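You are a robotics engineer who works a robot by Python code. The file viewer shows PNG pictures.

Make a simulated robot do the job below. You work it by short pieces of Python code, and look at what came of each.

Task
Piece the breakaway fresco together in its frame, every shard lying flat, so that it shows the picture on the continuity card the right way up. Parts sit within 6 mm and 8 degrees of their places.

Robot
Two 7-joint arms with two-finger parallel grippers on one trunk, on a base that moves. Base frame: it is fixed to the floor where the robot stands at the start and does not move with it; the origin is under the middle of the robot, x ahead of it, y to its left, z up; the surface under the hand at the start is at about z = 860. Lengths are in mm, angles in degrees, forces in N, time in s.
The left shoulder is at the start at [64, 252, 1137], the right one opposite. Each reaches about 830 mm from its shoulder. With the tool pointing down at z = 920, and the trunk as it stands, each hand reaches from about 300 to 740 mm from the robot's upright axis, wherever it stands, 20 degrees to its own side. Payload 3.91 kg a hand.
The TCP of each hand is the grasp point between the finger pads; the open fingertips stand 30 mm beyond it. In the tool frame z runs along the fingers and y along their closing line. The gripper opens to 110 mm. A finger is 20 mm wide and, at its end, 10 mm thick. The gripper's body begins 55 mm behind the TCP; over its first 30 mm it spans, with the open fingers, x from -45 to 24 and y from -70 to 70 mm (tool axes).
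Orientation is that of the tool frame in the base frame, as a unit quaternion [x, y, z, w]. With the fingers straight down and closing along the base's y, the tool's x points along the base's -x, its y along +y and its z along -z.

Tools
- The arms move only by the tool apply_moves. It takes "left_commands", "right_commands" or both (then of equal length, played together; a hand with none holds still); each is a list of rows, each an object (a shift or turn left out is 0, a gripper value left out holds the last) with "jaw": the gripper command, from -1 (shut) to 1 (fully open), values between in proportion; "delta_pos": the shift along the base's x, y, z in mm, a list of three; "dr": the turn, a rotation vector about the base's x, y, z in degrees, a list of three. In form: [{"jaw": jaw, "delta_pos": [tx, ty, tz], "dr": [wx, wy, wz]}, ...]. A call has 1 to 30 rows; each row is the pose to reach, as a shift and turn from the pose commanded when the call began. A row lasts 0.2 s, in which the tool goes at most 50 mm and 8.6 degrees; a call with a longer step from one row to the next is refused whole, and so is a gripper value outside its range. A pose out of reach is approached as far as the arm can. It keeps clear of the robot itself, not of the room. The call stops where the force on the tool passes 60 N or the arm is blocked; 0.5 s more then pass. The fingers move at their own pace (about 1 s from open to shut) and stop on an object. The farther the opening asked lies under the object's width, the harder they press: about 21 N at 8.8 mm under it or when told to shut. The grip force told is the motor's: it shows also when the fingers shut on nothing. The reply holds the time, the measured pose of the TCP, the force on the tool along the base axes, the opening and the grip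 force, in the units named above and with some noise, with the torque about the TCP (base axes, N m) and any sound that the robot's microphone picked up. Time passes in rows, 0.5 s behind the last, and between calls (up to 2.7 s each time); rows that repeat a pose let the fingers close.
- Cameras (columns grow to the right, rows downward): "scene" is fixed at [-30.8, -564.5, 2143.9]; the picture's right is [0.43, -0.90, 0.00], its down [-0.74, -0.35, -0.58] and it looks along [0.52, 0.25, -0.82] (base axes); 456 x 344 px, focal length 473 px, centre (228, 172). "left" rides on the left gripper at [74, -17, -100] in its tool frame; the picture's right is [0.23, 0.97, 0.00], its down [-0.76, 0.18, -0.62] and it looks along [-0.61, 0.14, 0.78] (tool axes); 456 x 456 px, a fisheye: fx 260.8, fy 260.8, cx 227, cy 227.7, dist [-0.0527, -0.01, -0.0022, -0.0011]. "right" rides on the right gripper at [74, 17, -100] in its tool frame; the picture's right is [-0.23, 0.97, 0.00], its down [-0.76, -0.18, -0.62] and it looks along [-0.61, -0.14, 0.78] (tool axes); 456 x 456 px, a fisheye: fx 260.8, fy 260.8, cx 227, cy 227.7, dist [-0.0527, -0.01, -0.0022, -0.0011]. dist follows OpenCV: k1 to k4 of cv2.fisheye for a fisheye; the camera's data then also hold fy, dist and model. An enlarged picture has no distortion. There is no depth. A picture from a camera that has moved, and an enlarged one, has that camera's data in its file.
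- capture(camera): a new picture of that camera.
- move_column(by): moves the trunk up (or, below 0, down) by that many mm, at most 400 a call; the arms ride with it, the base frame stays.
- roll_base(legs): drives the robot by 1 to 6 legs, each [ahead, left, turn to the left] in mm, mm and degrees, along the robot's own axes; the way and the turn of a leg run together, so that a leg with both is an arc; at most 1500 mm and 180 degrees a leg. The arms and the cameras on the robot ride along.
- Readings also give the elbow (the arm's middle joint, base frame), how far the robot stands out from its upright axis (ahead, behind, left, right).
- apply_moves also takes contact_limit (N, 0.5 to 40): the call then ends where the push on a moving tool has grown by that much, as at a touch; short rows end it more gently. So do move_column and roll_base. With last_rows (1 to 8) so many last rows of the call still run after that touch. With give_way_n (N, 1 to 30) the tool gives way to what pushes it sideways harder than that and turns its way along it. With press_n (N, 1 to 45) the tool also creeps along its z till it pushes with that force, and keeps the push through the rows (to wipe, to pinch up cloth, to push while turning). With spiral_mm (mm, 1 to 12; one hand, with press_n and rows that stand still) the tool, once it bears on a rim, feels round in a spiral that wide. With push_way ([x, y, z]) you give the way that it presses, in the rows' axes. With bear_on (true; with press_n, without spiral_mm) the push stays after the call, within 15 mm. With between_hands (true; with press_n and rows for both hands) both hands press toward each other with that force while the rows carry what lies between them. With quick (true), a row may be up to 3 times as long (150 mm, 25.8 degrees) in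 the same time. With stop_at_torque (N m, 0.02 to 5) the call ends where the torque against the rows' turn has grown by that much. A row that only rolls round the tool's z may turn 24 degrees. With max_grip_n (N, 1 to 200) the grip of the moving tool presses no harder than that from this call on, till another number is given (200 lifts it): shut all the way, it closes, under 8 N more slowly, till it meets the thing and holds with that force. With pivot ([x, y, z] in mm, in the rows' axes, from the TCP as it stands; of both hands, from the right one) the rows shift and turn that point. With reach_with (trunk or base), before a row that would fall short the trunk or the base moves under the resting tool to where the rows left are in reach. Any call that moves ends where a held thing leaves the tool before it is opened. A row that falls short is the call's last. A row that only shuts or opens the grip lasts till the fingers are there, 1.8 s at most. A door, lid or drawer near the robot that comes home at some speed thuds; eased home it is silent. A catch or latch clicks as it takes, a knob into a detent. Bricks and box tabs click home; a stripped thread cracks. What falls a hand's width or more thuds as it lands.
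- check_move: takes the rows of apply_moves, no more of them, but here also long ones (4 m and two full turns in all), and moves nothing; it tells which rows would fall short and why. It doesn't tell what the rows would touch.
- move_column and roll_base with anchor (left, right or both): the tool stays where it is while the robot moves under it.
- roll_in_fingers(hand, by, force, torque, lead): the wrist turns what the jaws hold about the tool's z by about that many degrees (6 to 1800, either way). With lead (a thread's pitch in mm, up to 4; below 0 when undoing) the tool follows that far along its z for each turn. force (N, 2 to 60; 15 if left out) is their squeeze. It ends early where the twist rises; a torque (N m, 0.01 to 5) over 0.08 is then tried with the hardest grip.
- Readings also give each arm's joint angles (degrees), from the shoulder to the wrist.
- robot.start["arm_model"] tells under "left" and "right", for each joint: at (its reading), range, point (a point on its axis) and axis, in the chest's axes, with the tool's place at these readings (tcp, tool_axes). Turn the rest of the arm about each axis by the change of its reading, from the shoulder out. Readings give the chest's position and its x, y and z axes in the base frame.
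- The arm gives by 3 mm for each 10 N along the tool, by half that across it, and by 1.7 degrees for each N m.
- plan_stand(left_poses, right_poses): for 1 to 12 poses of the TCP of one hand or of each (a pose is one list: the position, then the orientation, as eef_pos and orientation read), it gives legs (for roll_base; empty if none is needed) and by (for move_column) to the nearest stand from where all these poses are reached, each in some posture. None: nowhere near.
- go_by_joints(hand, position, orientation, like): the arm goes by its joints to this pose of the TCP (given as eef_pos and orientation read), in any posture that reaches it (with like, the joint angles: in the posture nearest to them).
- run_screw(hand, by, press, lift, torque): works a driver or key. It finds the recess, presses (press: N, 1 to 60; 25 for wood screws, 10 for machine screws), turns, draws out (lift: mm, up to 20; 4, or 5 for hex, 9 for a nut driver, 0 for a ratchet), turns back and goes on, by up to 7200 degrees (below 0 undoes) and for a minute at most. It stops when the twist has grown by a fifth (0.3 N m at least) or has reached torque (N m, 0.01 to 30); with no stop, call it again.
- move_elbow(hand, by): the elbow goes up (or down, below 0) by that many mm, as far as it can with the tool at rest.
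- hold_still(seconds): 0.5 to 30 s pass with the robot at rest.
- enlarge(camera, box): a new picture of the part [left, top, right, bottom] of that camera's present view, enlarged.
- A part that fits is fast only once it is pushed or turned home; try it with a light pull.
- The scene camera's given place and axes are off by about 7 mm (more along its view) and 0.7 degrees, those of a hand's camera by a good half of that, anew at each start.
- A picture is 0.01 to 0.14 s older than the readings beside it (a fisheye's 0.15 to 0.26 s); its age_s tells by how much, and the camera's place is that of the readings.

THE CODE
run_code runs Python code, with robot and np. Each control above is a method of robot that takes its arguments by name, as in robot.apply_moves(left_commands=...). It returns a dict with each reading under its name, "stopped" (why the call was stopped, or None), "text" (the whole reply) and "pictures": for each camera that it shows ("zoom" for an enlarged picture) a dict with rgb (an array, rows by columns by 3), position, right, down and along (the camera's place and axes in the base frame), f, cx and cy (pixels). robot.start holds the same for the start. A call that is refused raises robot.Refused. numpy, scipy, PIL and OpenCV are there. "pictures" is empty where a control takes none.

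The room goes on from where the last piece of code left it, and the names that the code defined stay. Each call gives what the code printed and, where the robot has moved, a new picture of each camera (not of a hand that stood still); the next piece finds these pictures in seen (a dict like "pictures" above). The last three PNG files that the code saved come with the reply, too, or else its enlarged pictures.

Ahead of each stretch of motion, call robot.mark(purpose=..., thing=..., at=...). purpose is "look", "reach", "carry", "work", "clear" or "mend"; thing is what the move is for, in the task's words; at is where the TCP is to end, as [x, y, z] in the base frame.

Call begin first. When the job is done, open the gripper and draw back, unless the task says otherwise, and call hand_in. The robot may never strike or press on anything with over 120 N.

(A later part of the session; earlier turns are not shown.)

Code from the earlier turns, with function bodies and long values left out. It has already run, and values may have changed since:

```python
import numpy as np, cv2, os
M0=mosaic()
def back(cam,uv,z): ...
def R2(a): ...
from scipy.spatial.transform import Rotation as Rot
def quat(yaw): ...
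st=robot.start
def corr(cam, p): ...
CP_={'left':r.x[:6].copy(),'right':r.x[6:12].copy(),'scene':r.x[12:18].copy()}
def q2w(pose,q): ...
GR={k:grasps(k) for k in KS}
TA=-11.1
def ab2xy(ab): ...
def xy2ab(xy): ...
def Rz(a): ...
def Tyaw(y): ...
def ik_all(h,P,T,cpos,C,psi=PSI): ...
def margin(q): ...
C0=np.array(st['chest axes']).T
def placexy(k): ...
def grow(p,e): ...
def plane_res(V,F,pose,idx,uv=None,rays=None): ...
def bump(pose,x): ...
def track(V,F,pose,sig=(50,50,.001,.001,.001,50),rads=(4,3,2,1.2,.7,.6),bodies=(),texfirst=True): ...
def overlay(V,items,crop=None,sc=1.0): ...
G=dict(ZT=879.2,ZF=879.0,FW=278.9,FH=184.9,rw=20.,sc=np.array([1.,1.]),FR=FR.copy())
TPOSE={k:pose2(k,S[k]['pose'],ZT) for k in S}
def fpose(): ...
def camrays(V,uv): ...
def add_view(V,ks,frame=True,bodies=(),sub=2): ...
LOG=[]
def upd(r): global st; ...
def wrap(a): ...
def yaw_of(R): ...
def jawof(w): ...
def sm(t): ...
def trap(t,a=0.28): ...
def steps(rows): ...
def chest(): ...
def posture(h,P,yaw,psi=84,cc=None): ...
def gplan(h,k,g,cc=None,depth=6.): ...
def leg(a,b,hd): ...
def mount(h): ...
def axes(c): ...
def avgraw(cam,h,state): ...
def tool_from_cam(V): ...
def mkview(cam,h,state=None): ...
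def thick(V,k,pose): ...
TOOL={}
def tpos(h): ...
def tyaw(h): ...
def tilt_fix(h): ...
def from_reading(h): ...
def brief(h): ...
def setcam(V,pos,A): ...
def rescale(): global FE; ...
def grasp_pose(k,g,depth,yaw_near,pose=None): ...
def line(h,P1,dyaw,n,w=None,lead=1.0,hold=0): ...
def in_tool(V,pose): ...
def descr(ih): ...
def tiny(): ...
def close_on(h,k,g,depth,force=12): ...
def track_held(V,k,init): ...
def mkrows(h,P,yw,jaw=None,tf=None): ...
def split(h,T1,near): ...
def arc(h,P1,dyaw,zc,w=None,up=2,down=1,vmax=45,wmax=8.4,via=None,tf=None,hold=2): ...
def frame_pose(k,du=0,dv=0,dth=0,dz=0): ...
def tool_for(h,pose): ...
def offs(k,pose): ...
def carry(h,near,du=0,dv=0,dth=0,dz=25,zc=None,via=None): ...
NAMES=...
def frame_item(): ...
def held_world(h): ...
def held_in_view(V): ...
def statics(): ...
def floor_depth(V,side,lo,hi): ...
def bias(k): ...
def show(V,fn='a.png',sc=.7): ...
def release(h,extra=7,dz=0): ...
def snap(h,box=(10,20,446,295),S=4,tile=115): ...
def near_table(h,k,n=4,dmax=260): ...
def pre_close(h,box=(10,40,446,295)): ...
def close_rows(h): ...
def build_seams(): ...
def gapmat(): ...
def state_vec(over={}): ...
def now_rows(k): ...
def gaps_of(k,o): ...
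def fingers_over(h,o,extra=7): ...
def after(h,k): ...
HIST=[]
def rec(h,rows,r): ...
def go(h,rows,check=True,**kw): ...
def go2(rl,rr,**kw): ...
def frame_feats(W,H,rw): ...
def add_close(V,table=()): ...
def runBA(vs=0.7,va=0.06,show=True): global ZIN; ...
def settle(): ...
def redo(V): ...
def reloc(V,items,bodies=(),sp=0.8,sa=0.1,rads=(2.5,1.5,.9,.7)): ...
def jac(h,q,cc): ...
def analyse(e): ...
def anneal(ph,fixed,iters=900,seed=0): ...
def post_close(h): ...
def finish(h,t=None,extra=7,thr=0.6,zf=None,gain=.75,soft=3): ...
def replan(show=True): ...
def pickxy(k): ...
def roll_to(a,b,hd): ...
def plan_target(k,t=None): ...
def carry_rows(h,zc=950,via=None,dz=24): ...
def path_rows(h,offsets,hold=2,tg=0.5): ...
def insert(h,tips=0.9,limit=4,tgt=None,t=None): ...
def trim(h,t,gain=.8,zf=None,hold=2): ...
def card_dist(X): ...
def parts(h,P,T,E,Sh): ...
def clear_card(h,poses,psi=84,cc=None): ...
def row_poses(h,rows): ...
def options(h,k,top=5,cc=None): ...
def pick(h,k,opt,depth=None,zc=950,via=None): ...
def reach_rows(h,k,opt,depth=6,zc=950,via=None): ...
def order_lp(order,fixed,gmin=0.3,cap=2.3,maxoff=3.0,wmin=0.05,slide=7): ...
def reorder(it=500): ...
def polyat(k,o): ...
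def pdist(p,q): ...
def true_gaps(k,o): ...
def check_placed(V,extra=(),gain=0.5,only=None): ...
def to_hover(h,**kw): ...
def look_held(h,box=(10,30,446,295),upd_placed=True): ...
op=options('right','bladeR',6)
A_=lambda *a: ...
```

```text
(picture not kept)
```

```python
V=finish('right',thr=.9)
replan()
tiny()
```

```text
right t=287.5 read [601.9, -66.4, 919.3] (est [601.6 -66.9 919.4]) yaw 152.70 w 62.0 grip 0.1 F [-0.02, -0.16, -0.05] q [106  26 -85 130  82 -97 -28] elbow [748.0, -332.9, 1077.0] stopped None
expected [-0.68 -0.57 -0.21]
reloc [-0.09  0.22 -0.02 -0.04 -0.08  0.04] sd [0.17 0.07 0.1  0.02 0.05 0.03] ['F:232/0.10', 'BR:57/0.14', 'edgeR:250/0.05', 'base:160/0.09', 'sunT:410/0.10', 'cloud:339/0.05', 'roof:300/0.10', 'birds:240/0.07', 'bird1:399/0.06', 'mill:195/0.29'] | tool [601.65 -66.74 919.24] vs est [ 0.02  0.12 -0.12] [-0.39 -0.15  0.44]
RESTS bladeR [-0.52 -0.66 -0.47] mad 0.062 | free fit dz -0.38 tilt [ 0.16 -0.54]
placed, changed: mill [ 0.43 -0.84 -0.03] d[-0.47  0.12 -0.26]
{'wall+1+0': [1.22, 0.96], 'mill': [0.44, 0.04], 'edgeR': [0.96, 0.3], 'base': [0.85, 0.82]}
room TR 1.5 sunL 2.2 TL 2.1
at 288 s; pictures: scene, right, n.png
```

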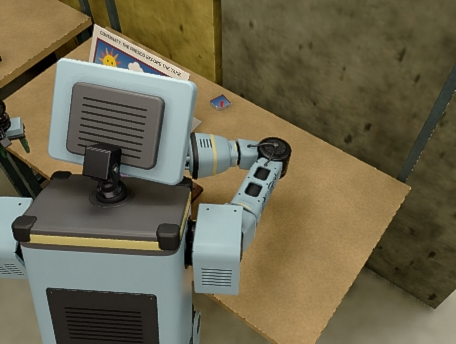

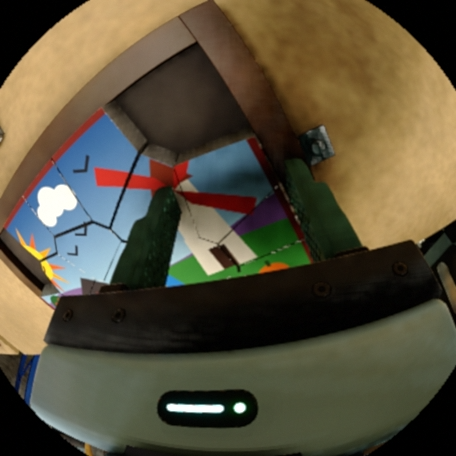

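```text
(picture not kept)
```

```python
for k in ['TR','sunL','TL']:
    print(k, TPOSE.get(k))
    for g in GR[k][:8]: print('   ',{a:(np.round(b,1).tolist() if not isinstance(b,(list,set,str,tuple)) else b) for a,b in g.items()})
print(st['text'] if 'text' in st else st.keys())
r=robot.enlarge(camera='scene',box=[60,0,260,150])
```

```text
TR (array([[ 0.8725,  0.4886,  0.    ],
       [-0.4886,  0.8725,  0.    ],
       [ 0.    ,  0.    ,  1.    ]]), array([1057.2818,  -15.0063,  879.948 ]))
Traceback (most recent call last):
  File "code114", line 3, in <module>
    for g in GR[k][:8]: print('   ',{a:(np.round(b,1).tolist() if not isinstance(b,(list,set,str,tuple)) else b) for a,b in g.items()})
                                        ~~~~~~~~^^^^^
TypeError: unsupported operand type(s) for *: 'frozenset' and 'float'
at 288 s; pictures: none, as the robot has not moved
```

```python
for k in ['TR','sunL','TL']:
    p=TPOSE.get(k)
    print(k, None if p is None else (xy2ab(p[1][:2]).round(1), round(yaw_of(p[0]),1)))
    for g in GR[k][:8]: print('   cost %.1f dir %.0f w %.1f al %.1f mg %.1f off %.1f'%(g['cost'],np.degrees(np.arctan2(g['ey'][1],g['ey'][0]))%180,g['w'],g['al'],g['mg'],g['off']),sorted(g['blk']),g['c'].round(1))
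print(list(st.keys()))
print(robot.start['arm_model']['right'])
r=robot.enlarge(camera='scene',box=[60,0,260,150])
```

```text
TR (array([1040.4,  188.8]), np.float64(-29.2))
   cost 3.0 dir 0 w 57.3 al 2.8 mg 4.0 off 0.4 ['bird1', 'mill'] [110.3  60. ]
   cost 3.5 dir 35 w 66.1 al 0.0 mg 4.2 off 5.6 ['bird1', 'mill'] [114.6  68.7]
   cost 4.2 dir 35 w 66.1 al 0.0 mg 3.7 off 5.6 ['bird1', 'bladeR', 'mill'] [115.2  67.9]
   cost 5.3 dir 3 w 57.6 al 2.8 mg 4.0 off 5.7 ['bird1', 'mill'] [110.7  66. ]
   cost 5.7 dir 35 w 66.1 al 0.0 mg 2.7 off 5.6 ['bladeR', 'mill'] [115.7  67.1]
   cost 5.9 dir 0 w 57.7 al 2.8 mg 4.0 off 7.6 ['bird1'] [110.1  68. ]
   cost 6.7 dir 3 w 57.8 al 2.8 mg 4.0 off 9.7 ['bird1'] [110.6  70. ]
   cost 8.8 dir 82 w 56.0 al 0.0 mg 6.6 off 22.0 ['bladeR'] [130.9  64.4]
sunL (array([1019.9,  325.2]), np.float64(-126.7))
   cost 3.0 dir 0 w 58.5 al 0.0 mg 6.9 off 7.4 ['TL', 'roof', 'sunT'] [-109.7   35.7]
   cost 3.0 dir 0 w 58.5 al 0.0 mg 5.1 off 7.4 ['TL', 'roof'] [-109.7   28.7]
   cost 7.1 dir 71 w 41.7 al 0.0 mg 5.9 off 17.6 ['TL', 'tree'] [-134.5   30.1]
   cost 10.5 dir 80 w 38.7 al 9.3 mg 1.2 off 0.4 ['TL', 'tree'] [-105.2   23.5]
   cost 11.3 dir 160 w 61.9 al 0.0 mg 2.0 off 16.9 ['TL', 'roof'] [-112.3   36.8]
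   cost 12.9 dir 80 w 37.8 al 9.3 mg 1.2 off 6.4 ['TL', 'roof', 'tree'] [-99.3  22. ]
   cost 14.5 dir 71 w 37.1 al 9.3 mg 1.2 off 10.4 ['TL', 'roof', 'tree'] [-96.   19.3]
   cost 16.0 dir 71 w 36.6 al 9.3 mg 1.2 off 13.4 ['TL', 'roof', 'sunT', 'tree'] [-93.1  18.5]
TL None
   cost 1.9 dir 10 w 63.3 al 0.0 mg 5.2 off 4.8 ['sunL', 'sunT'] [-107.3   57.3]
   cost 5.8 dir 71 w 53.4 al 0.0 mg 7.2 off 14.4 ['sunL', 'sunT'] [-92.5  67.2]
   cost 10.9 dir 0 w 62.3 al 10.0 mg 1.1 off 0.3 ['sunT'] [-107.8   75.5]
   cost 11.0 dir 10 w 62.5 al 10.0 mg 1.1 off 0.5 ['sunT'] [-109.8   74.1]
   cost 16.2 dir 71 w 48.5 al 19.0 mg 0.6 off 0.0 ['sunL'] [-113.1   71.7]
   cost 16.2 dir 90 w 48.4 al 19.0 mg 0.6 off 0.2 ['sunL'] [-114.1   67.4]
   cost 20.3 dir 90 w 56.9 al 0.0 mg -1.0 off 25.2 ['roof', 'sunL'] [-86.1  63.1]
['stopped', 'text', 't', 'left_eef_pos', 'left_orientation', 'left_wrist_force', 'left_mean force', 'left_moment', 'left_width', 'left_finger_force', 'left_joint angles', 'left_elbow', 'right_eef_pos', 'right_orientation', 'right_wrist_force', 'right_mean force', 'right_moment', 'right_width', 'right_finger_force', 'right_joint angles', 'right_elbow', "right joints allow a turn about the tool's z of", 'trunk travel left (down, up)', 'robot x, y, heading', 'stands out', 'chest position', 'chest axes', 'pictures']
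{'at': [18.57, 114.91, 25.69, 112.13, 119.02, -94.78, 30.84], 'range': [[-66.0, 170.0], [-23.0, 147.0], [-147.0, 147.0], [2.0, 144.0], [-164.0, 164.0], [-115.0, 115.0], [-172.0, 172.0]], 'point': [[20.0, -182.0, 0.0], [20.0, -252.0, 0.0], [6.6, -342.6, 39.9], [-2.8, -548.4, 152.7], [73.1, -521.3, 216.5], [224.7, -414.6, 312.7], [249.6, -414.6, 263.7]], 'axis': [[0.0, -1.0, 0.0], [-0.9479, 0.0, -0.3185], [-0.1341, -0.907, 0.3992], [-0.6712, 0.3796, 0.6367], [0.7259, 0.5108, 0.4607], [0.4571, -0.8587, 0.2319], [0.4517, -0.0005, -0.8922]], 'slides': [False, False, False, False, False, False, False], 'tcp': [310.5, -414.7, 143.2], 'tool_axes': [[-0.8922, 0.0002, -0.4517], [0.0004, 1.0, -0.0004], [0.4517, -0.0005, -0.8922]]}
at 288 s; pictures: 1360_zoom.png
```

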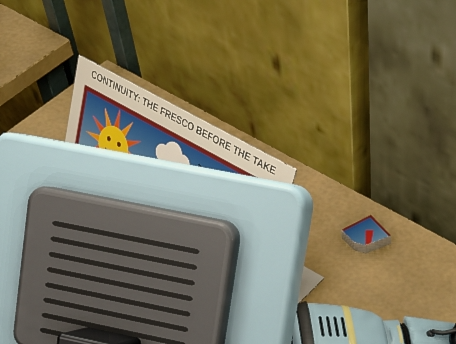

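```python
for k,p in sorted(TPOSE.items(),key=lambda a:xy2ab(a[1][1][:2])[1]): print(k,xy2ab(p[1][:2]).round(0))
print(st['text'])
print(robot.start['text'][:3000])
from PIL import Image
Image.fromarray(robot.start['pictures']['scene']['rgb']).resize((912,688),Image.LANCZOS).save('s0.png')
```

```text
BL [ 913. -419.]
sunT [ 675. -402.]
bird1 [1056. -397.]
mill [ 764. -375.]
cloud [ 617. -302.]
roof [ 972. -268.]
field [ 786. -230.]
base [ 570. -196.]
pump [ 994. -156.]
BR [ 684. -128.]
tree [500. -94.]
house [922. -87.]
bladeR [833. -46.]
river [1030.   14.]
birds [885.  49.]
hill [776.  94.]
TR [1040.  189.]
sunL [1020.  325.]
edgeR [656. 437.]
t: 287.5
left_eef_pos: [501.5, 430.5, 999.6]
left_orientation: [-0.354, 0.935, 0.0, -0.001]
left_wrist_force: [1.0, 0.4, -0.3]
left_mean force: [0.02, -0.13, 0.27]
left_moment: [-0.01, 0.01, 0.01]
left_width: 59.0
left_finger_force: 0.0
left_joint angles: [118.5, 79.5, -82.6, 113.3, 93.9, -98.2, 54.0]
left_elbow: [201.3, 466.1, 1142.6]
right_eef_pos: [601.9, -66.4, 919.3]
right_orientation: [0.972, -0.236, 0.004, 0.004]
right_wrist_force: [-0.8, -0.2, -0.1]
right_mean force: [-0.02, -0.16, -0.05]
right_moment: [0.02, 0.01, 0.05]
right_width: 62.0
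right_finger_force: 0.1
right_joint angles: [105.6, 26.3, -85.1, 130.1, 82.4, -97.1, -28.2]
right_elbow: [748.0, -332.9, 1077.0]
right joints allow a turn about the tool's z of: [200.0, -140.0]
trunk travel left (down, up): [-402.0, 113.0]
robot x, y, heading: [265.3, -122.1, 21.5]
stands out: [473.0, 291.0, 641.0, 434.0]
chest position: [309.7, -105.0, 1146.1]
chest axes: [[0.8301, 0.3287, -0.4504], [-0.3681, 0.9298, 0.0], [0.4188, 0.1658, 0.8928]]
t: 0.0
left_eef_pos: [431.7, -28.6, 1113.1]
left_orientation: [0.0, 1.0, 0.0, 0.0]
left_wrist_force: [-0.2, 0.7, 0.3]
left_moment: [0.0, -0.01, 0.04]
left_width: 110.1
left_finger_force: 0.0
left_joint angles: [126.0, 6.2, -71.9, 91.1, 100.1, -108.6, 88.1]
left_elbow: [392.8, 261.3, 1197.8]
right_eef_pos: [387.8, -414.2, 1133.5]
right_orientation: [0.0, 1.0, 0.0, 0.001]
right_wrist_force: [-0.5, 0.6, 0.4]
right_moment: [0.03, -0.01, 0.02]
right_width: 109.6
right_finger_force: 0.1
right_joint angles: [18.6, 114.9, 25.7, 112.1, 119.0, -94.8, 30.8]
right_elbow: [111.7, -546.7, 1284.9]
trunk travel left (down, up): [-400.0, 114.0]
robot x, y, heading: [2.2, -4.6, 0.0]
stands out: [484.0, 291.0, 323.0, 627.0]
chest position: [45.2, -0.9, 1145.0]
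chest axes: [[0.8926, 0.0, -0.4508], [0.0, 1.0, 0.0], [0.4508, 0.0, 0.8926]]
at 288 s; pictures: s0.png
```

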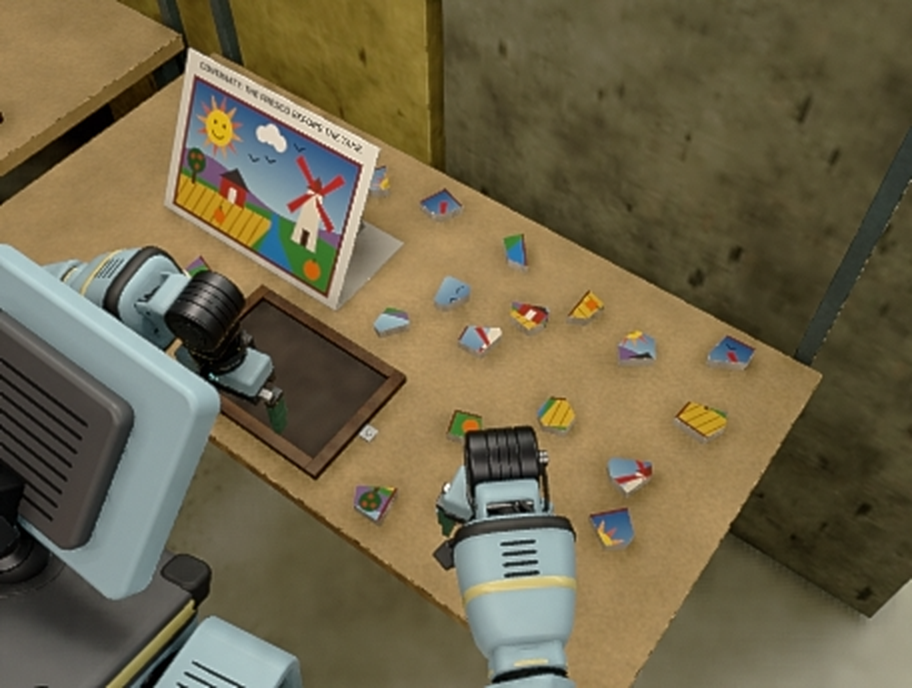

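```python
r=robot.capture(camera='left'); p=r['pictures']['left']
Image.fromarray(p['rgb']).resize((912,912),Image.LANCZOS).save('l0.png')
print(xy2ab(p['position'][:2]),p['position'],p['along'])
```

```text
[378.0548 449.3908] [ 457.5  368.2 1100.1] [ 0.3606  0.508  -0.7823]
at 288 s; pictures: l0.png
```

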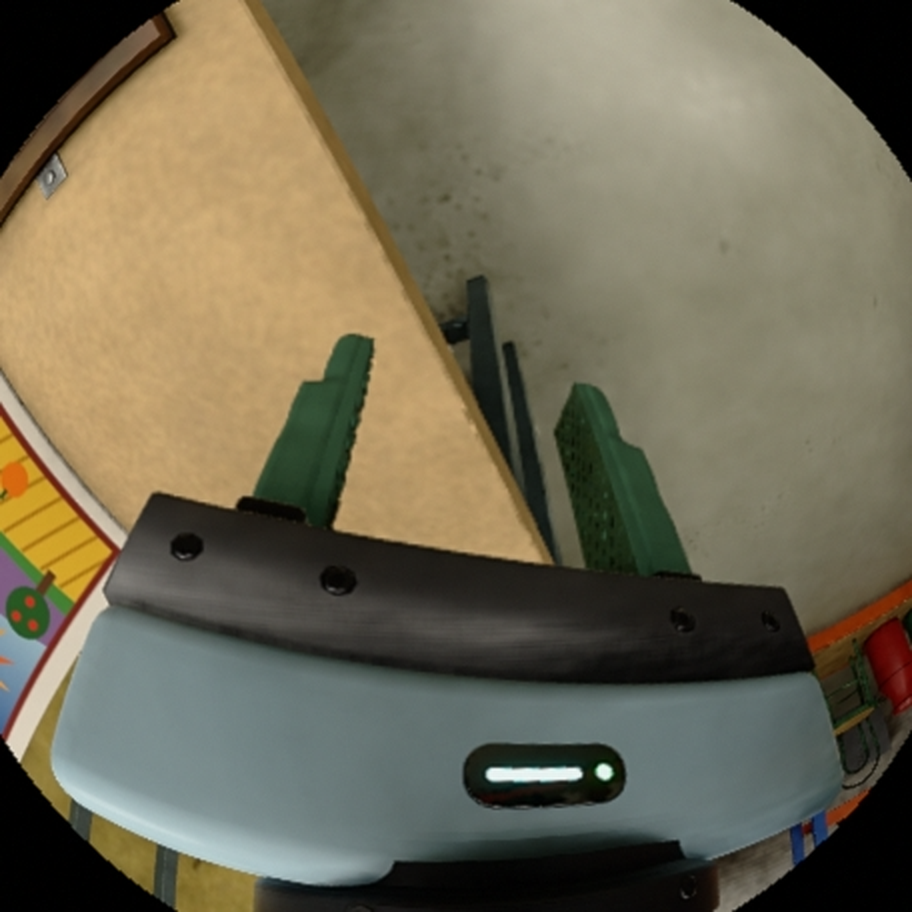

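```python
print(len(HIST), HIST[0].keys())
def psi_of(h,P,T,E,cpos,C):
    sg=1 if h=='left' else -1
    S=cpos+C@[20,252*sg,0]; W=P-T[:,2]*190; e1=(W-S)/np.linalg.norm(W-S); dn=np.array([0,0,-1.]); e2=dn-e1*(dn@e1); e2/=np.linalg.norm(e2); e3=np.cross(e1,e2)
    v=E-S; return np.degrees(np.arctan2(sg*(v@e3),v@e2)), np.linalg.norm(W-S)
print(psi_of('right',np.array(st['right_eef_pos']),TOOL['right'][1],np.array(st['right_elbow']),*chest()))
print(psi_of('left',np.array(st['left_eef_pos']),TOOL['left'][1],np.array(st['left_elbow']),*chest()))
s=robot.start; cc=(np.array(s['chest position']),np.array(s['chest axes']).T)
for h in ('left','right'): print(h,psi_of(h,np.array(s[h+'_eef_pos']),Rot.from_quat(s[h+'_orientation']).as_matrix(),np.array(s[h+'_elbow']),*cc))
for e in HIST[:3]: print({k:(type(v).__name__) for k,v in e.items()})
```

```text
77 dict_keys(['h', 'rows', 'before', 'q0', 'q1', 'cc', 'stopped', 'after'])
(np.float64(80.80160119763023), np.float64(325.4781145161166))
(np.float64(84.52358032868098), np.float64(402.02978694507846))
left (np.float64(82.04308500201394), np.float64(491.9971497478415))
right (np.float64(102.17615853611694), np.float64(407.9146937959533))
{'h': 'str', 'rows': 'list', 'before': 'tuple', 'q0': 'ndarray', 'q1': 'ndarray', 'cc': 'tuple', 'stopped': 'NoneType', 'after': 'NoneType'}
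{'h': 'str', 'rows': 'list', 'before': 'tuple', 'q0': 'ndarray', 'q1': 'ndarray', 'cc': 'tuple', 'stopped': 'NoneType', 'after': 'NoneType'}
{'h': 'str', 'rows': 'list', 'before': 'tuple', 'q0': 'ndarray', 'q1': 'ndarray', 'cc': 'tuple', 'stopped': 'NoneType', 'after': 'tuple'}
at 288 s; pictures: none, as the robot has not moved
```

```python
prev=None
for L in LOG:
    cc=(np.array(L['chest position']),np.array(L['chest axes']).T); h='right'
    ps,d=psi_of(h,np.array(L[h+'_eef_pos']),Rot.from_quat(L[h+'_orientation']).as_matrix(),np.array(L[h+'_elbow']),*cc)
    P=np.array(L[h+'_eef_pos'])
    if prev is None or np.linalg.norm(P-prev)>30:
        print('t %.0f psi %.1f d %.0f'%(L['t'],ps,d),P.round(0),np.round(L[h+'_joint angles']).astype(int).tolist(),np.round(L['chest position']).tolist(),'trav',L['trunk travel left (down, up)'])
        prev=P
```

```text
t 3 psi 101.2 d 408 [ 427. -341. 1134.] [19, 115, 26, 112, 119, -95, 31] [172.0, 132.0, 1146.0] trav [-400.0, 114.0]
t 11 psi 81.9 d 529 [ 649. -257.  988.] [115, 42, -79, 80, 87, -99, 108] [172.0, 130.0, 1143.0] trav [-400.0, 114.0]
t 13 psi 83.9 d 528 [ 648. -258.  904.] [107, 42, -82, 81, 83, -91, 108] [172.0, 130.0, 1144.0] trav [-400.0, 114.0]
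t 21 psi 83.8 d 388 [523. -49. 928.] [109, 33, -84, 116, 85, -94, -8] [173.0, 130.0, 1146.0] trav [-400.0, 114.0]
t 27 psi 89.5 d 426 [ 523. -303.  904.] [107, 66, -84, 108, 85, -88, -109] [172.0, 131.0, 1142.0] trav [-400.0, 114.0]
t 41 psi 82.7 d 442 [567.   1. 934.] [110, 22, -84, 104, 84, -95, 55] [173.0, 130.0, 1145.0] trav [-400.0, 114.0]
t 52 psi 84.9 d 600 [ 583. -519.  903.] [106, 56, -78, 53, 83, -89, -2] [170.0, 132.0, 1147.0] trav [-400.0, 114.0]
t 59 psi 81.3 d 583 [686.  89. 936.] [111, -4, -83, 60, 82, -94, 112] [173.0, 132.0, 1145.0] trav [-400.0, 114.0]
t 68 psi 88.2 d 506 [ 559. -402.  903.] [105, 64, -82, 87, 85, -88, -42] [171.0, 130.0, 1147.0] trav [-400.0, 114.0]
t 76 psi 80.8 d 547 [671.  16. 935.] [110, 10, -82, 74, 82, -94, 154] [171.0, 132.0, 1148.0] trav [-400.0, 114.0]
t 84 psi 86.0 d 345 [ 473. -202.  903.] [101, 62, -80, 126, 82, -91, 122] [172.0, 131.0, 1146.0] trav [-400.0, 114.0]
t 92 psi 84.4 d 563 [619. 177. 934.] [112, -10, -87, 68, 85, -92, -32] [172.0, 131.0, 1148.0] trav [-400.0, 114.0]
t 97 psi 83.1 d 563 [617. 180. 967.] [114, -11, -84, 68, 86, -95, -32] [172.0, 131.0, 1148.0] trav [-400.0, 114.0]
t 101 psi 83.7 d 563 [661. 178. 966.] [114, -11, -84, 68, 86, -95, -32] [311.0, -105.0, 1148.0] trav [-402.0, 113.0]
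t 107 psi 98.9 d 470 [ 814. -584.  904.] [100, 100, -83, 97, 92, -80, -128] [310.0, -105.0, 1146.0] trav [-402.0, 113.0]
t 115 psi 81.6 d 519 [567. 164. 936.] [110, -12, -86, 83, 83, -94, -35] [311.0, -106.0, 1148.0] trav [-402.0, 113.0]
t 126 psi 89.4 d 520 [ 938. -343.  904.] [107, 62, -83, 83, 86, -87, -127] [310.0, -105.0, 1148.0] trav [-402.0, 113.0]
t 133 psi 83.9 d 449 [547.  98. 935.] [112, -3, -88, 102, 86, -94, -131] [311.0, -106.0, 1145.0] trav [-402.0, 113.0]
t 144 psi 85.4 d 612 [1014. -194.  905.] [110, 31, -83, 46, 83, -89, -94] [311.0, -105.0, 1146.0] trav [-402.0, 113.0]
t 151 psi 78.7 d 358 [516.  12. 937.] [106, 5, -85, 123, 84, -99, 136] [311.0, -105.0, 1146.0] trav [-402.0, 113.0]
t 160 psi 94.0 d 314 [ 729. -372.  905.] [95, 91, -77, 132, 84, -83, 18] [311.0, -105.0, 1146.0] trav [-402.0, 113.0]
t 168 psi 81.9 d 408 [549.  55. 937.] [109, 3, -86, 112, 85, -96, -67] [310.0, -104.0, 1147.0] trav [-402.0, 113.0]
t 178 psi 85.9 d 470 [ 884. -272.  905.] [104, 60, -80, 97, 84, -90, -45] [310.0, -106.0, 1145.0] trav [-402.0, 113.0]
t 184 psi 80.3 d 450 [592.  83. 936.] [108, 2, -84, 102, 83, -97, 17] [312.0, -106.0, 1148.0] trav [-402.0, 113.0]
t 193 psi 90.0 d 502 [ 905. -456.  904.] [102, 78, -80, 88, 87, -86, -130] [311.0, -104.0, 1148.0] trav [-402.0, 113.0]
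t 200 psi 80.4 d 484 [632. 100. 936.] [109, 2, -84, 94, 83, -96, -36] [310.0, -106.0, 1148.0] trav [-402.0, 113.0]
t 209 psi 79.1 d 456 [779. -56. 904.] [103, 31, -79, 100, 79, -95, 32] [311.0, -106.0, 1147.0] trav [-402.0, 113.0]
t 217 psi 81.3 d 415 [601.  38. 937.] [108, 10, -84, 110, 84, -97, -86] [312.0, -106.0, 1150.0] trav [-402.0, 113.0]
t 225 psi 82.5 d 516 [ 886. -122.  904.] [106, 37, -81, 84, 82, -91, -78] [310.0, -106.0, 1148.0] trav [-402.0, 113.0]
t 231 psi 81.6 d 444 [632.  59. 936.] [110, 9, -85, 103, 84, -95, -132] [311.0, -104.0, 1148.0] trav [-402.0, 113.0]
t 241 psi 90.3 d 593 [ 953. -593.  905.] [103, 74, -79, 55, 88, -87, -159] [312.0, -107.0, 1146.0] trav [-402.0, 113.0]
t 248 psi 82.1 d 396 [656. -16. 937.] [108, 22, -83, 115, 84, -96, -47] [310.0, -105.0, 1147.0] trav [-402.0, 113.0]
t 258 psi 102.7 d 310 [ 671. -512.  903.] [101, 118, -90, 133, 86, -76, -71] [311.0, -105.0, 1146.0] trav [-402.0, 113.0]
t 265 psi 81.0 d 367 [613. -21. 936.] [107, 20, -83, 121, 84, -98, 14] [311.0, -105.0, 1146.0] trav [-402.0, 113.0]
t 274 psi 82.8 d 414 [ 808. -201.  904.] [100, 55, -77, 111, 82, -92, 93] [310.0, -106.0, 1148.0] trav [-402.0, 113.0]
t 282 psi 81.0 d 322 [604. -70. 938.] [107, 27, -83, 131, 85, -98, -28] [310.0, -105.0, 1146.0] trav [-402.0, 113.0]
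at 288 s; pictures: none, as the robot has not moved
```

```python
cpos,C=chest(); Sh=cpos+C@[20,-252,0]; print(Sh, np.degrees(np.arcsin(-C[2,0])))
fw=np.r_[R2(21.5)@[1,0],0]
def probe(W):
    P=W-np.array([0,0,190.]); d=P-np.array(st['right_eef_pos'])
    return robot.check_move(right_commands=[dict(delta_pos=d.round(1).tolist(),dr=[0,0,0])])['text']
for r_,z in [(660,0),(700,0),(640,200),(600,300),(560,380),(660,-200)]:
    print(r_,z,probe(Sh+fw*r_+[0,0,z]))
```

```text
[ 419.0632 -332.7356 1137.092 ] 26.7693504304061
660 0 right hand would fall short: row 1 (row 1: the arm is stretched; short by 17.0 mm and 0.0 degrees; no clear posture reaches the last pose from here; it does with the base 100.0 mm ahead and 0.0 to the left; it does with the tool turned by [27.0, -14.0, 0.0] degrees about the base axes; with reach_with the robot looks for a place from which the rows are in reach)
700 0 right hand would fall short: row 1 (row 1: the arm is stretched; short by 61.0 mm and 0.0 degrees; no clear posture reaches the last pose from here; it does with the base 100.0 mm ahead and 0.0 to the left and the trunk moved by -150.0; with reach_with the robot looks for a place from which the rows are in reach)
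640 200 right hand would fall short: row 1 (row 1: the arm is stretched; short by 28.0 mm and 0.0 degrees; no clear posture reaches the last pose from here; it does with the base 100.0 mm ahead and 0.0 to the left; it does with the tool turned by [27.0, -14.0, 0.0] degrees about the base axes; with reach_with the robot looks for a place from which the rows are in reach)
600 300 right hand would fall short: row 1 (row 1: joint 6 at its end (1 is at the shoulder); short by 29.0 mm and 0.0 degrees; no clear posture reaches the last pose from here; it does with the base 100.0 mm ahead and 0.0 to the left; it does with the tool turned by [27.0, -14.0, 0.0] degrees about the base axes; with reach_with the robot looks for a place from which the rows are in reach)
560 380 right hand would fall short: row 1 (row 1: joint 6 at its end (1 is at the shoulder); short by 39.0 mm and 0.0 degrees; no clear posture reaches the last pose from here; it does with the base 100.0 mm ahead and 0.0 to the left; it does with the tool turned by [9.0, -29.0, 0.0] degrees about the base axes; with reach_with the robot looks for a place from which the rows are in reach)
660 -200 right hand would fall short: row 1 (row 1: the arm is stretched; short by 51.0 mm and 0.0 degrees; the last pose is in reach with the trunk moved by -150.0 mm; with reach_with the robot looks for a place from which the rows are in reach)
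at 288 s; pictures: scene
```

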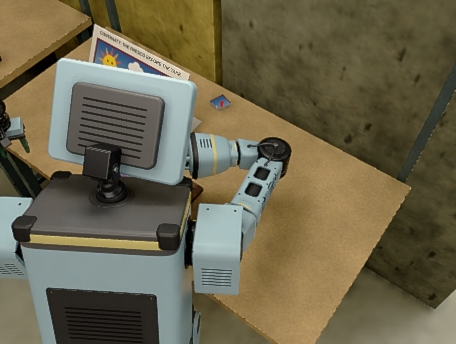

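```python
import re
Tn=Rot.from_quat(st['right_orientation']).as_matrix()
lf=np.cross([0,0,1],fw)
def probe2(el,r_):
    u=fw*np.cos(np.radians(el))+np.array([0,0,1.])*np.sin(np.radians(el))
    T=np.array([np.cross(lf,u),lf,u]).T
    P=Sh+u*(r_+190); d=P-np.array(st['right_eef_pos'])
    t=robot.check_move(right_commands=[dict(delta_pos=d.round(1).tolist(),dr=Rot.from_matrix(T@Tn.T).as_rotvec(degrees=True).round(2).tolist())])['text']
    m=re.search(r'last pose is in reach with the trunk moved by ([-\d.]+)',t)
    return ('T'+m.group(1)) if m else ('none' if 'no clear posture' in t else 'ok'),t
for el in (30,50,70,90):
    print(el,[(r_,probe2(el,r_)[0]) for r_ in (650,670,690,710,730,750,770)])
print(probe2(70,690)[1])
```

```text
30 [(650, 'T50.0'), (670, 'none'), (690, 'none'), (710, 'none'), (730, 'none'), (750, 'none'), (770, 'none')]
50 [(650, 'T50.0'), (670, 'T50.0'), (690, 'T100.0'), (710, 'none'), (730, 'none'), (750, 'none'), (770, 'none')]
70 [(650, 'T100.0'), (670, 'T100.0'), (690, 'T50.0'), (710, 'T100.0'), (730, 'none'), (750, 'none'), (770, 'none')]
90 [(650, 'T100.0'), (670, 'T100.0'), (690, 'T100.0'), (710, 'T100.0'), (730, 'T100.0'), (750, 'none'), (770, 'none')]
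right hand would fall short: row 1 (row 1: the arm would meet the robot's body; short by 566.0 mm and 92.0 degrees; the last pose is in reach with the trunk moved by 50.0 mm; with reach_with the robot looks for a place from which the rows are in reach)
at 288 s; pictures: scene
```

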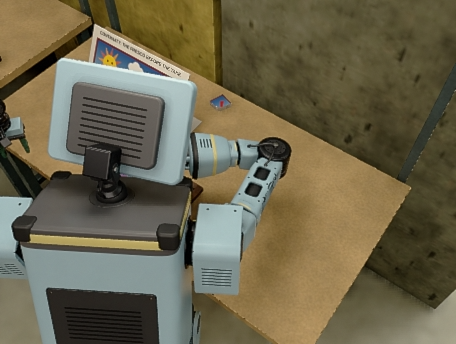

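```python
res_={}
for el,lo,hi in [(30,650,670),(50,690,710),(70,710,730),(90,730,750)]:
    last=None
    for i in range(4):
        m=(lo+hi)/2; s_=probe2(el,m)[0]
        if s_=='none': hi=m
        else: lo=m; last=s_
    res_[el]=(lo+hi)/2; print(el,res_[el],last)
from scipy.optimize import least_squares
f=lambda x:[np.hypot(r_*np.cos(np.radians(el))-x[0],r_*np.sin(np.radians(el))-x[1])-x[2] for el,r_ in res_.items()]+[(x[2]-644)*.3]
o=least_squares(f,[-30,100,642]); print(o.x,o.fun)
for L in LOG[::12]: print(np.round(L['chest position'],1),round(np.degrees(np.arcsin(-L['chest axes'][0][2])),2),L['trunk travel left (down, up)'],L['stands out'])
```

```text
30 656.875 T50.0
50 690.625 None
70 728.125 T100.0
90 741.875 T100.0
[-32.014  103.3707 641.2501] [ 0.4018 -2.7201  4.0144 -1.9437 -0.825 ]
[ 171.6  131.9 1145.5] 26.81 [-400.0, 114.0] [484.0, 291.0, 324.0, 627.0]
[ 172.5  130.4 1145. ] 26.73 [-400.0, 114.0] [556.0, 291.0, 312.0, 611.0]
[ 172.8  132.5 1144.7] 26.8 [-400.0, 114.0] [618.0, 291.0, 641.0, 310.0]
[ 172.   131.1 1145.2] 26.88 [-400.0, 114.0] [473.0, 291.0, 641.0, 599.0]
[ 311.1 -106.  1148.2] 26.56 [-402.0, 113.0] [473.0, 290.0, 641.0, 317.0]
[ 310.6 -105.5 1145.1] 26.84 [-402.0, 113.0] [473.0, 291.0, 641.0, 311.0]
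[ 310.3 -104.5 1147. ] 26.72 [-402.0, 113.0] [473.0, 291.0, 641.0, 314.0]
[ 310.3 -106.3 1147.6] 26.61 [-402.0, 113.0] [480.0, 290.0, 641.0, 312.0]
[ 310.1 -105.7 1148.4] 26.5 [-402.0, 113.0] [636.0, 290.0, 641.0, 502.0]
[ 310.2 -104.8 1147.3] 26.6 [-402.0, 113.0] [473.0, 290.0, 641.0, 409.0]
[ 309.7 -105.  1146.1] 26.77 [-402.0, 113.0] [473.0, 291.0, 641.0, 441.0]
at 288 s; pictures: scene
```

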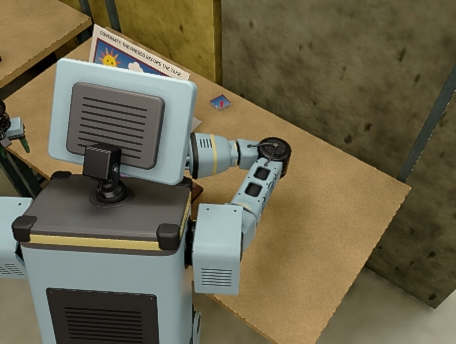

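```python
def stand_from(r):
    x,y,h=st['robot x, y, heading']; p=np.array([x,y])
    for L in r['legs']:
        half=np.radians(L[2]/2); p=p+R2(h+L[2]/2)@np.array(L[:2])*np.sinc(half/np.pi); h+=L[2]
    return xy2ab(p).round(0).tolist(),round(h-TA,1),r.get('by')
for h in ('right','left'):
  for a_,b_ in [(1040,190),(1080,190),(1110,190),(1140,190),(1170,190),(1020,440),(1080,440),(1110,440),(1140,440),(1170,440)]:
    P=np.r_[ab2xy([a_,b_]),1000]
    r=robot.plan_stand(**{h+'_poses':[list(P.round(1))+list(quat(0))]})
    try: print(h,a_,b_,stand_from(r),r['legs'])
    except Exception as e: print(h,a_,b_,r if r is None else r.get('text'))
r=robot.enlarge(camera='scene',box=[170,100,300,230])
```

```text
right 1040 190 ([375.0, 346.0], 32.6, 100.0) [[300.0, 300.0, 0.0]]
right 1080 190 ([312.0, 305.0], 62.6, 100.0) [[225.0, 300.0, 0.0], [0.0, 0.0, 30.0]]
right 1110 190 ([312.0, 305.0], 62.6, 100.0) [[225.0, 300.0, 0.0], [0.0, 0.0, 30.0]]
right 1140 190 ([312.0, 305.0], 62.6, 100.0) [[225.0, 300.0, 0.0], [0.0, 0.0, 30.0]]
right 1170 190 legs: None
by: None
right 1020 440 ([335.0, 409.0], 47.6, 100.0) [[300.0, 375.0, 0.0], [0.0, 0.0, 15.0]]
right 1080 440 ([294.0, 472.0], 62.6, 100.0) [[300.0, 450.0, 0.0], [0.0, 0.0, 30.0]]
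right 1110 440 ([294.0, 472.0], 62.6, 100.0) [[300.0, 450.0, 0.0], [0.0, 0.0, 30.0]]
right 1140 440 legs: None
by: None
right 1170 440 legs: None
by: None
left 1040 190 ([307.0, 35.0], -57.4, 100.0) [[75.0, 75.0, 0.0], [0.0, 0.0, -90.0]]
left 1080 190 ([307.0, 35.0], -57.4, 100.0) [[75.0, 75.0, 0.0], [0.0, 0.0, -90.0]]
left 1110 190 ([1658.0, 9.0], 32.6, 0.0) [[1200.0, -675.0, 0.0]]
left 1140 190 ([1658.0, 9.0], 32.6, 0.0) [[1200.0, -675.0, 0.0]]
left 1170 190 ([1658.0, 9.0], 32.6, 0.0) [[1200.0, -675.0, 0.0]]
left 1020 440 ([370.0, 75.0], -27.4, 100.0) [[150.0, 75.0, 0.0], [0.0, 0.0, -60.0]]
left 1080 440 ([312.0, 305.0], -57.4, 100.0) [[225.0, 300.0, 0.0], [0.0, 0.0, -90.0]]
left 1110 440 ([1658.0, 9.0], 32.6, 0.0) [[1200.0, -675.0, 0.0]]
left 1140 440 ([1658.0, 9.0], 32.6, 0.0) [[1200.0, -675.0, 0.0]]
left 1170 440 ([1658.0, 9.0], 32.6, 0.0) [[1200.0, -675.0, 0.0]]
at 288 s; pictures: scene, 1436_zoom.png
```

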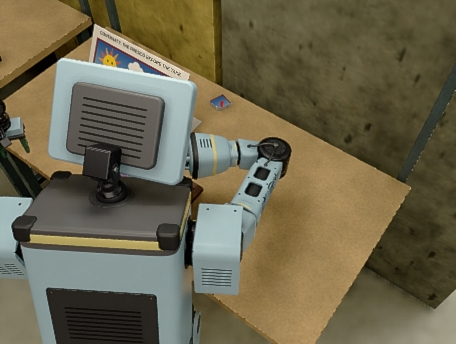

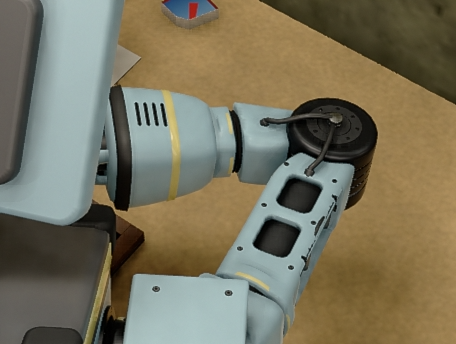

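```python
import time,collections
t0=time.time(); SAMP=[]
rng=np.random.default_rng(0)
for i in range(70):
    h='right' if i%2 else 'left'
    a_=rng.uniform(1060,1160); b_=rng.uniform(-100,450) if h=='right' else rng.uniform(100,600)
    P=np.r_[ab2xy([a_,b_]),905]
    r=robot.plan_stand(**{h+'_poses':[list(P.round(1))+list(quat(0 if h=='right' else 0))]})
    if r.get('legs') is not None: SAMP.append((h,round(a_),round(b_))+stand_from(r))
    if time.time()-t0>100: break
d=collections.defaultdict(list)
for s_ in SAMP:
    if s_[3][0]<600: d[(s_[4],s_[5])].append(s_[3])
for k in sorted(d): print(k,sorted(set(map(tuple,d[k])))[::-1][:5])
print(len(SAMP),time.time()-t0); print(r['text'])
```

```text
(-57.4, 100.0) [(307.0, 35.0)]
(-27.4, 0.0) [(312.0, 305.0), (307.0, 35.0)]
(32.6, 100.0) [(375.0, 346.0)]
(47.6, 100.0) [(335.0, 409.0)]
(62.6, 100.0) [(312.0, 305.0), (307.0, 35.0), (294.0, 472.0)]
53 63.65519857406616
legs: None
by: None
at 288 s; pictures: scene
```

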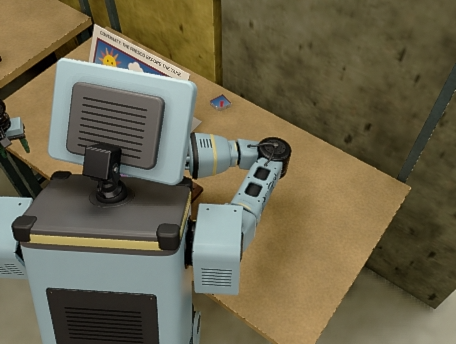

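```python
CH=dict(p=np.array([43-32,3.7,1145+103.]),C=C0)
def stand2(a,b,hd):
    R=Rz(TA+hd); return np.r_[ab2xy([a,b]),0]+R@CH['p'], R@CH['C']
def amax(hd): return np.interp(abs(hd),[0,30,47.6,62.6],[385,372,335,308])
def armclear(h,P,T,E,Sh):
    W=P-T[:,2]*190; u=(E-W)/np.linalg.norm(E-W); s=np.array([0,30,60,90,120,150,190,240,309.]); rad=np.array([55,52,50,50,49,45,35,42,55])
    f=(card_dist(W+s[:,None]*u)-rad).min(); up=(card_dist(np.linspace(E,Sh,6))-60).min()
    return min(f,up)
PSS=np.arange(60,200,5.)
def best_psi(h,P,cc,yaw=0,need=8):
    T=Tyaw(yaw); r=ik_all(h,P,T,*cc,PSS)
    if r is None: return None
    q=r[0][0]; m=margin(q)[:,:6].min(1); Sh=cc[0]+cc[1]@[20,252*(1 if h=='left' else -1),0]
    cl=np.array([armclear(h,P,T,E,Sh) for E in r[1]]); return q,m,cl
Pk={'TR':np.r_[TPOSE['TR'][1][:2],905],'sunL':np.r_[TPOSE['sunL'][1][:2],905],'TL':np.r_[ab2xy([1020,440]),905]}
Pl={k:np.r_[placexy(k),913] for k in Pk}
def evalstand(h,ks,a,b,hd):
    cc=stand2(a,b,hd); out={}
    for k in ks:
        for nm,P in ((k,Pk[k]),(k+'_pl',Pl[k])):
            r=best_psi(h,P,cc)
            if r is None: return None
            q,m,cl=r; sc=np.minimum(np.minimum(cl,70),m*5); i=np.argmax(sc-abs(PSS-85)*.01)
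            pb=(P[:2]-cc[0][:2])@R2(TA+hd)
            out[nm]=(round(min(sc[i],(pb[0]-190)*1.0 if abs(pb[1])<330 else 99)),int(PSS[i]),round(cl[i]),round(m[i]),round(q[i,3]),pb.round().astype(int).tolist())
    return out
def srch(h,ks,Hs,Bs,das=(0,-25,-50)):
    o=[]
    for hd in Hs:
        for da in das:
            for b in Bs:
                r=evalstand(h,ks,amax(hd)+da,b,hd)
                if r: o.append((min(v[0] for v in r.values()),round(amax(hd)+da),b,hd,r))
    o.sort(key=lambda a:-a[0])
    for x in o[:4]: print(x)
print('TR right'); srch('right',['TR'],range(20,66,7),range(-150,120,15))
print('sunL right'); srch('right',['sunL'],range(20,66,7),range(0,300,15))
print('left both'); srch('left',['sunL','TL'],range(-62,-19,7),range(240,560,15))
print('left TL'); srch('left',['TL'],range(-62,-19,7),range(240,560,15))
```

```text
TR right
(38, 309, -90, 62, {'TR': (53, 85, 53, 24, 26, [579, -519]), 'TR_pl': (38, 85, 181, 8, 136, [279, -243])})
(36, 322, -60, 55, {'TR': (54, 85, 54, 25, 27, [605, -450]), 'TR_pl': (36, 85, 181, 7, 137, [274, -213])})
(34, 334, -30, 48, {'TR': (53, 85, 53, 25, 27, [624, -382]), 'TR_pl': (34, 85, 181, 7, 137, [267, -188])})
(31, 349, 0, 41, {'TR': (52, 90, 52, 25, 27, [635, -315]), 'TR_pl': (31, 85, 181, 6, 138, [256, -165])})
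sunL right
(24, 309, 135, 62, {'sunL': (24, 130, 24, 7, 65, [491, -542]), 'sunL_pl': (25, 85, 48, 5, 139, [260, -208])})
(23, 322, 150, 55, {'sunL': (23, 130, 23, 10, 62, [533, -475]), 'sunL_pl': (36, 85, 50, 7, 137, [263, -171])})
(23, 322, 165, 55, {'sunL': (24, 130, 24, 8, 65, [521, -484]), 'sunL_pl': (23, 85, 48, 5, 139, [251, -180])})
(22, 334, 180, 48, {'sunL': (22, 135, 22, 5, 62, [556, -416]), 'sunL_pl': (33, 85, 54, 7, 137, [251, -147])})
left both
(28, 322, 480, -55, {'sunL': (28, 130, 28, 8, 67, [516, 479]), 'sunL_pl': (70, 110, 72, 21, 123, [323, 122]), 'TL': (28, 120, 28, 10, 83, [422, 545]), 'TL_pl': (70, 115, 87, 21, 119, [353, 151])})
(27, 322, 465, -55, {'sunL': (29, 130, 29, 6, 70, [504, 488]), 'sunL_pl': (70, 110, 70, 18, 126, [311, 131]), 'TL': (27, 120, 27, 7, 84, [410, 554]), 'TL_pl': (70, 115, 87, 20, 122, [341, 160])})
(26, 309, 525, -62, {'sunL': (26, 130, 26, 7, 64, [499, 530]), 'sunL_pl': (70, 110, 74, 24, 120, [351, 152]), 'TL': (29, 120, 29, 6, 81, [398, 584]), 'TL_pl': (70, 115, 88, 20, 116, [377, 185])})
(26, 322, 495, -55, {'sunL': (26, 130, 26, 9, 64, [529, 471]), 'sunL_pl': (70, 110, 73, 24, 120, [335, 114]), 'TL': (28, 120, 28, 12, 81, [435, 537]), 'TL_pl': (70, 115, 88, 22, 116, [366, 143])})
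left TL
(31, 322, 525, -55, {'TL': (31, 125, 31, 7, 78, [459, 520]), 'TL_pl': (70, 110, 70, 28, 110, [390, 126])})
(30, 322, 540, -55, {'TL': (30, 125, 30, 9, 76, [471, 511]), 'TL_pl': (70, 110, 71, 29, 107, [403, 117])})
(30, 322, 555, -55, {'TL': (30, 125, 30, 11, 74, [484, 502]), 'TL_pl': (70, 110, 73, 29, 104, [415, 108])})
(30, 334, 525, -48, {'TL': (30, 130, 30, 6, 73, [511, 449]), 'TL_pl': (70, 110, 74, 30, 104, [395, 66])})
at 288 s; pictures: none, as the robot has not moved
```

```python
print('FR yaw',G['FR'][0])
for sa in [(340,100,40),(335,130,35),(330,80,45),(345,160,30)]:
    cc=stand2(*sa); q,m,cl=best_psi('right',Pk['TR'],cc); i=list(PSS).index(85)
    print(sa,[(int(PSS[j]),round(cl[j])) for j in (3,5,7,9)],q[i].round())
cA=stand2(335,100,40); cL=stand2(322,480,-55)
for gi in (0,1,5):
    g=GR['TR'][gi]
    for y0 in (61,-119):
        A,y=grasp_pose('TR',g,5,y0); d=wrap(G['FR'][0]-yaw_of(TPOSE['TR'][0])); B=np.r_[q2w(G['FR'],g['c'][None])[0],913]
        print(gi,'yaw',round(y),'pick',posture('right',A,y,cc=cA).round(),clear_card('right',[(A,Tyaw(y))],cc=cA),'place',posture('right',B,y+d,cc=cL).round(),clear_card('right',[(B,Tyaw(y+d))],cc=cL))
# other table at the left
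sc=corr(M0,CP_['scene'])
for uv in [(93,22),(0,60),(0,100),(80,45),(410,187),(315,343)]:
    print(uv,xy2ab(back(robot.start['pictures']['scene'],np.array([uv],float),860)[0][:2]).round(0))
```

```text
FR yaw -101.14290704338848
(340, 100, 40) [(75, 60), (85, 61), (95, 61), (105, 61)] [ 98.  38. -80.  54.  79. -80.  44.]
(335, 130, 35) [(75, 52), (85, 52), (95, 53), (105, 52)] [ 99.  33. -81.  48.  80. -80.  38.]
(330, 80, 45) [(75, 61), (85, 62), (95, 63), (105, 62)] [ 96.  43. -78.  55.  79. -80.  45.]
(345, 160, 30) [(75, 48), (85, 50), (95, 50), (105, 50)] [100.  30. -82.  48.  80. -80.  37.]
0 yaw 61 pick [ 97.  39. -78.  54.  78. -81. -17.] {'fing': 139, 'body': 102, 'cam': 107, 'wrist': 65, 'fore': 56, 'upper': 180} place [102.  -0. -91.  56.  78. -81.   3.] {'fing': 103, 'body': 115, 'cam': 224, 'wrist': 162, 'fore': 229, 'upper': 440}
0 yaw -119 pick [ 97.  39. -78.  54.  78. -81. 163.] {'fing': 139, 'body': 98, 'cam': 146, 'wrist': 65, 'fore': 56, 'upper': 180} place [ 102.   -0.  -91.   56.   78.  -81. -177.] {'fing': 103, 'body': 129, 'cam': 143, 'wrist': 162, 'fore': 229, 'upper': 440}
1 yaw 95 pick [ 98.  37. -79.  50.  79. -80. -54.] {'fing': 146, 'body': 103, 'cam': 145, 'wrist': 71, 'fore': 53, 'upper': 166} place [102.  -3. -91.  51.  79. -81. -34.] {'fing': 128, 'body': 135, 'cam': 244, 'wrist': 159, 'fore': 223, 'upper': 430}
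1 yaw -85 pick [ 98.  37. -79.  50.  79. -80. 126.] {'fing': 146, 'body': 108, 'cam': 116, 'wrist': 71, 'fore': 53, 'upper': 166} place [102.  -3. -91.  51.  79. -81. 146.] {'fing': 128, 'body': 153, 'cam': 103, 'wrist': 159, 'fore': 223, 'upper': 430}
5 yaw 61 pick [ 98.  37. -79.  51.  78. -80. -18.] {'fing': 141, 'body': 104, 'cam': 106, 'wrist': 67, 'fore': 52, 'upper': 170} place [102.  -2. -91.  53.  79. -81.   1.] {'fing': 97, 'body': 109, 'cam': 218, 'wrist': 157, 'fore': 222, 'upper': 431}
5 yaw -119 pick [ 98.  37. -79.  51.  78. -80. 162.] {'fing': 141, 'body': 99, 'cam': 148, 'wrist': 67, 'fore': 52, 'upper': 170} place [ 102.   -2.  -91.   53.   79.  -81. -179.] {'fing': 97, 'body': 123, 'cam': 139, 'wrist': 157, 'fore': 222, 'upper': 431}
(93, 22) [1092.  920.]
(0, 60) [ 701. 1042.]
(0, 100) [562. 862.]
(80, 45) [955. 854.]
(410, 187) [1113. -527.]
(315, 343) [ 500. -533.]
at 288 s; pictures: none, as the robot has not moved
```

```python
robot.mark(purpose='clear',thing=NAMES['bladeR'],at=(tpos('right')+[0,0,105]).round(1).tolist())
r=upd(robot.move_column(by=105)); print(r['text'])
for h in ('left','right'): from_reading(h); print(brief(h))
cp,Cc=chest(); x,y,hd_=st['robot x, y, heading']; R_=Rz(hd_)
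print('chest rel',(cp-[x,y,0])@R_,'pitch',np.degrees(np.arcsin(-Cc[2,0])), 'shoulder rel',(cp+Cc@[20,-252,0]-[x,y,0])@R_)
```

```text
t: 289.8
left_eef_pos: [502.1, 432.0, 1103.4]
left_orientation: [-0.354, 0.935, -0.002, 0.002]
left_wrist_force: [0.4, -0.2, 0.3]
left_moment: [0.01, -0.03, 0.01]
left_width: 59.0
left_finger_force: 0.1
left_joint angles: [73.3, 67.7, -50.4, 102.1, 83.7, -106.7, 50.0]
left_elbow: [205.5, 446.1, 1205.3]
right_eef_pos: [601.7, -65.8, 1022.5]
right_orientation: [0.972, -0.236, 0.005, 0.006]
right_wrist_force: [-0.3, 1.4, 0.2]
right_moment: [-0.03, 0.0, 0.0]
right_width: 59.8
right_finger_force: 0.0
right_joint angles: [83.3, 26.5, -81.2, 120.2, 78.7, -99.2, -39.3]
right_elbow: [692.7, -357.9, 1175.1]
trunk travel left (down, up): [-507.0, 8.0]
robot x, y, heading: [265.3, -122.1, 21.5]
stands out: [472.0, 280.0, 626.0, 437.0]
chest position: [259.8, -125.1, 1257.7]
chest axes: [[0.9184, 0.3636, -0.1563], [-0.3681, 0.9298, 0.0], [0.1453, 0.0576, 0.9877]]
left t=289.8 read [502.1, 432.0, 1103.4] (est [ 502.1  432.  1103.4]) yaw 41.47 w 59.0 grip 0.1 F [0.4, -0.2, 0.3] q [  73   68  -50  102   84 -107   50] elbow [205.5, 446.1, 1205.3] stopped None
right t=289.8 read [601.7, -65.8, 1022.5] (est [ 601.7  -65.8 1022.5]) yaw 152.70 w 59.8 grip 0.0 F [-0.3, 1.4, 0.2] q [ 83  26 -81 120  79 -99 -39] elbow [692.7, -357.9, 1175.1] stopped None
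chest rel [  -6.2168   -0.7755 1257.7   ] pitch 8.99219976996395 shoulder rel [  13.9702 -252.7443 1254.574 ]
at 290 s; pictures: scene, right, left
```

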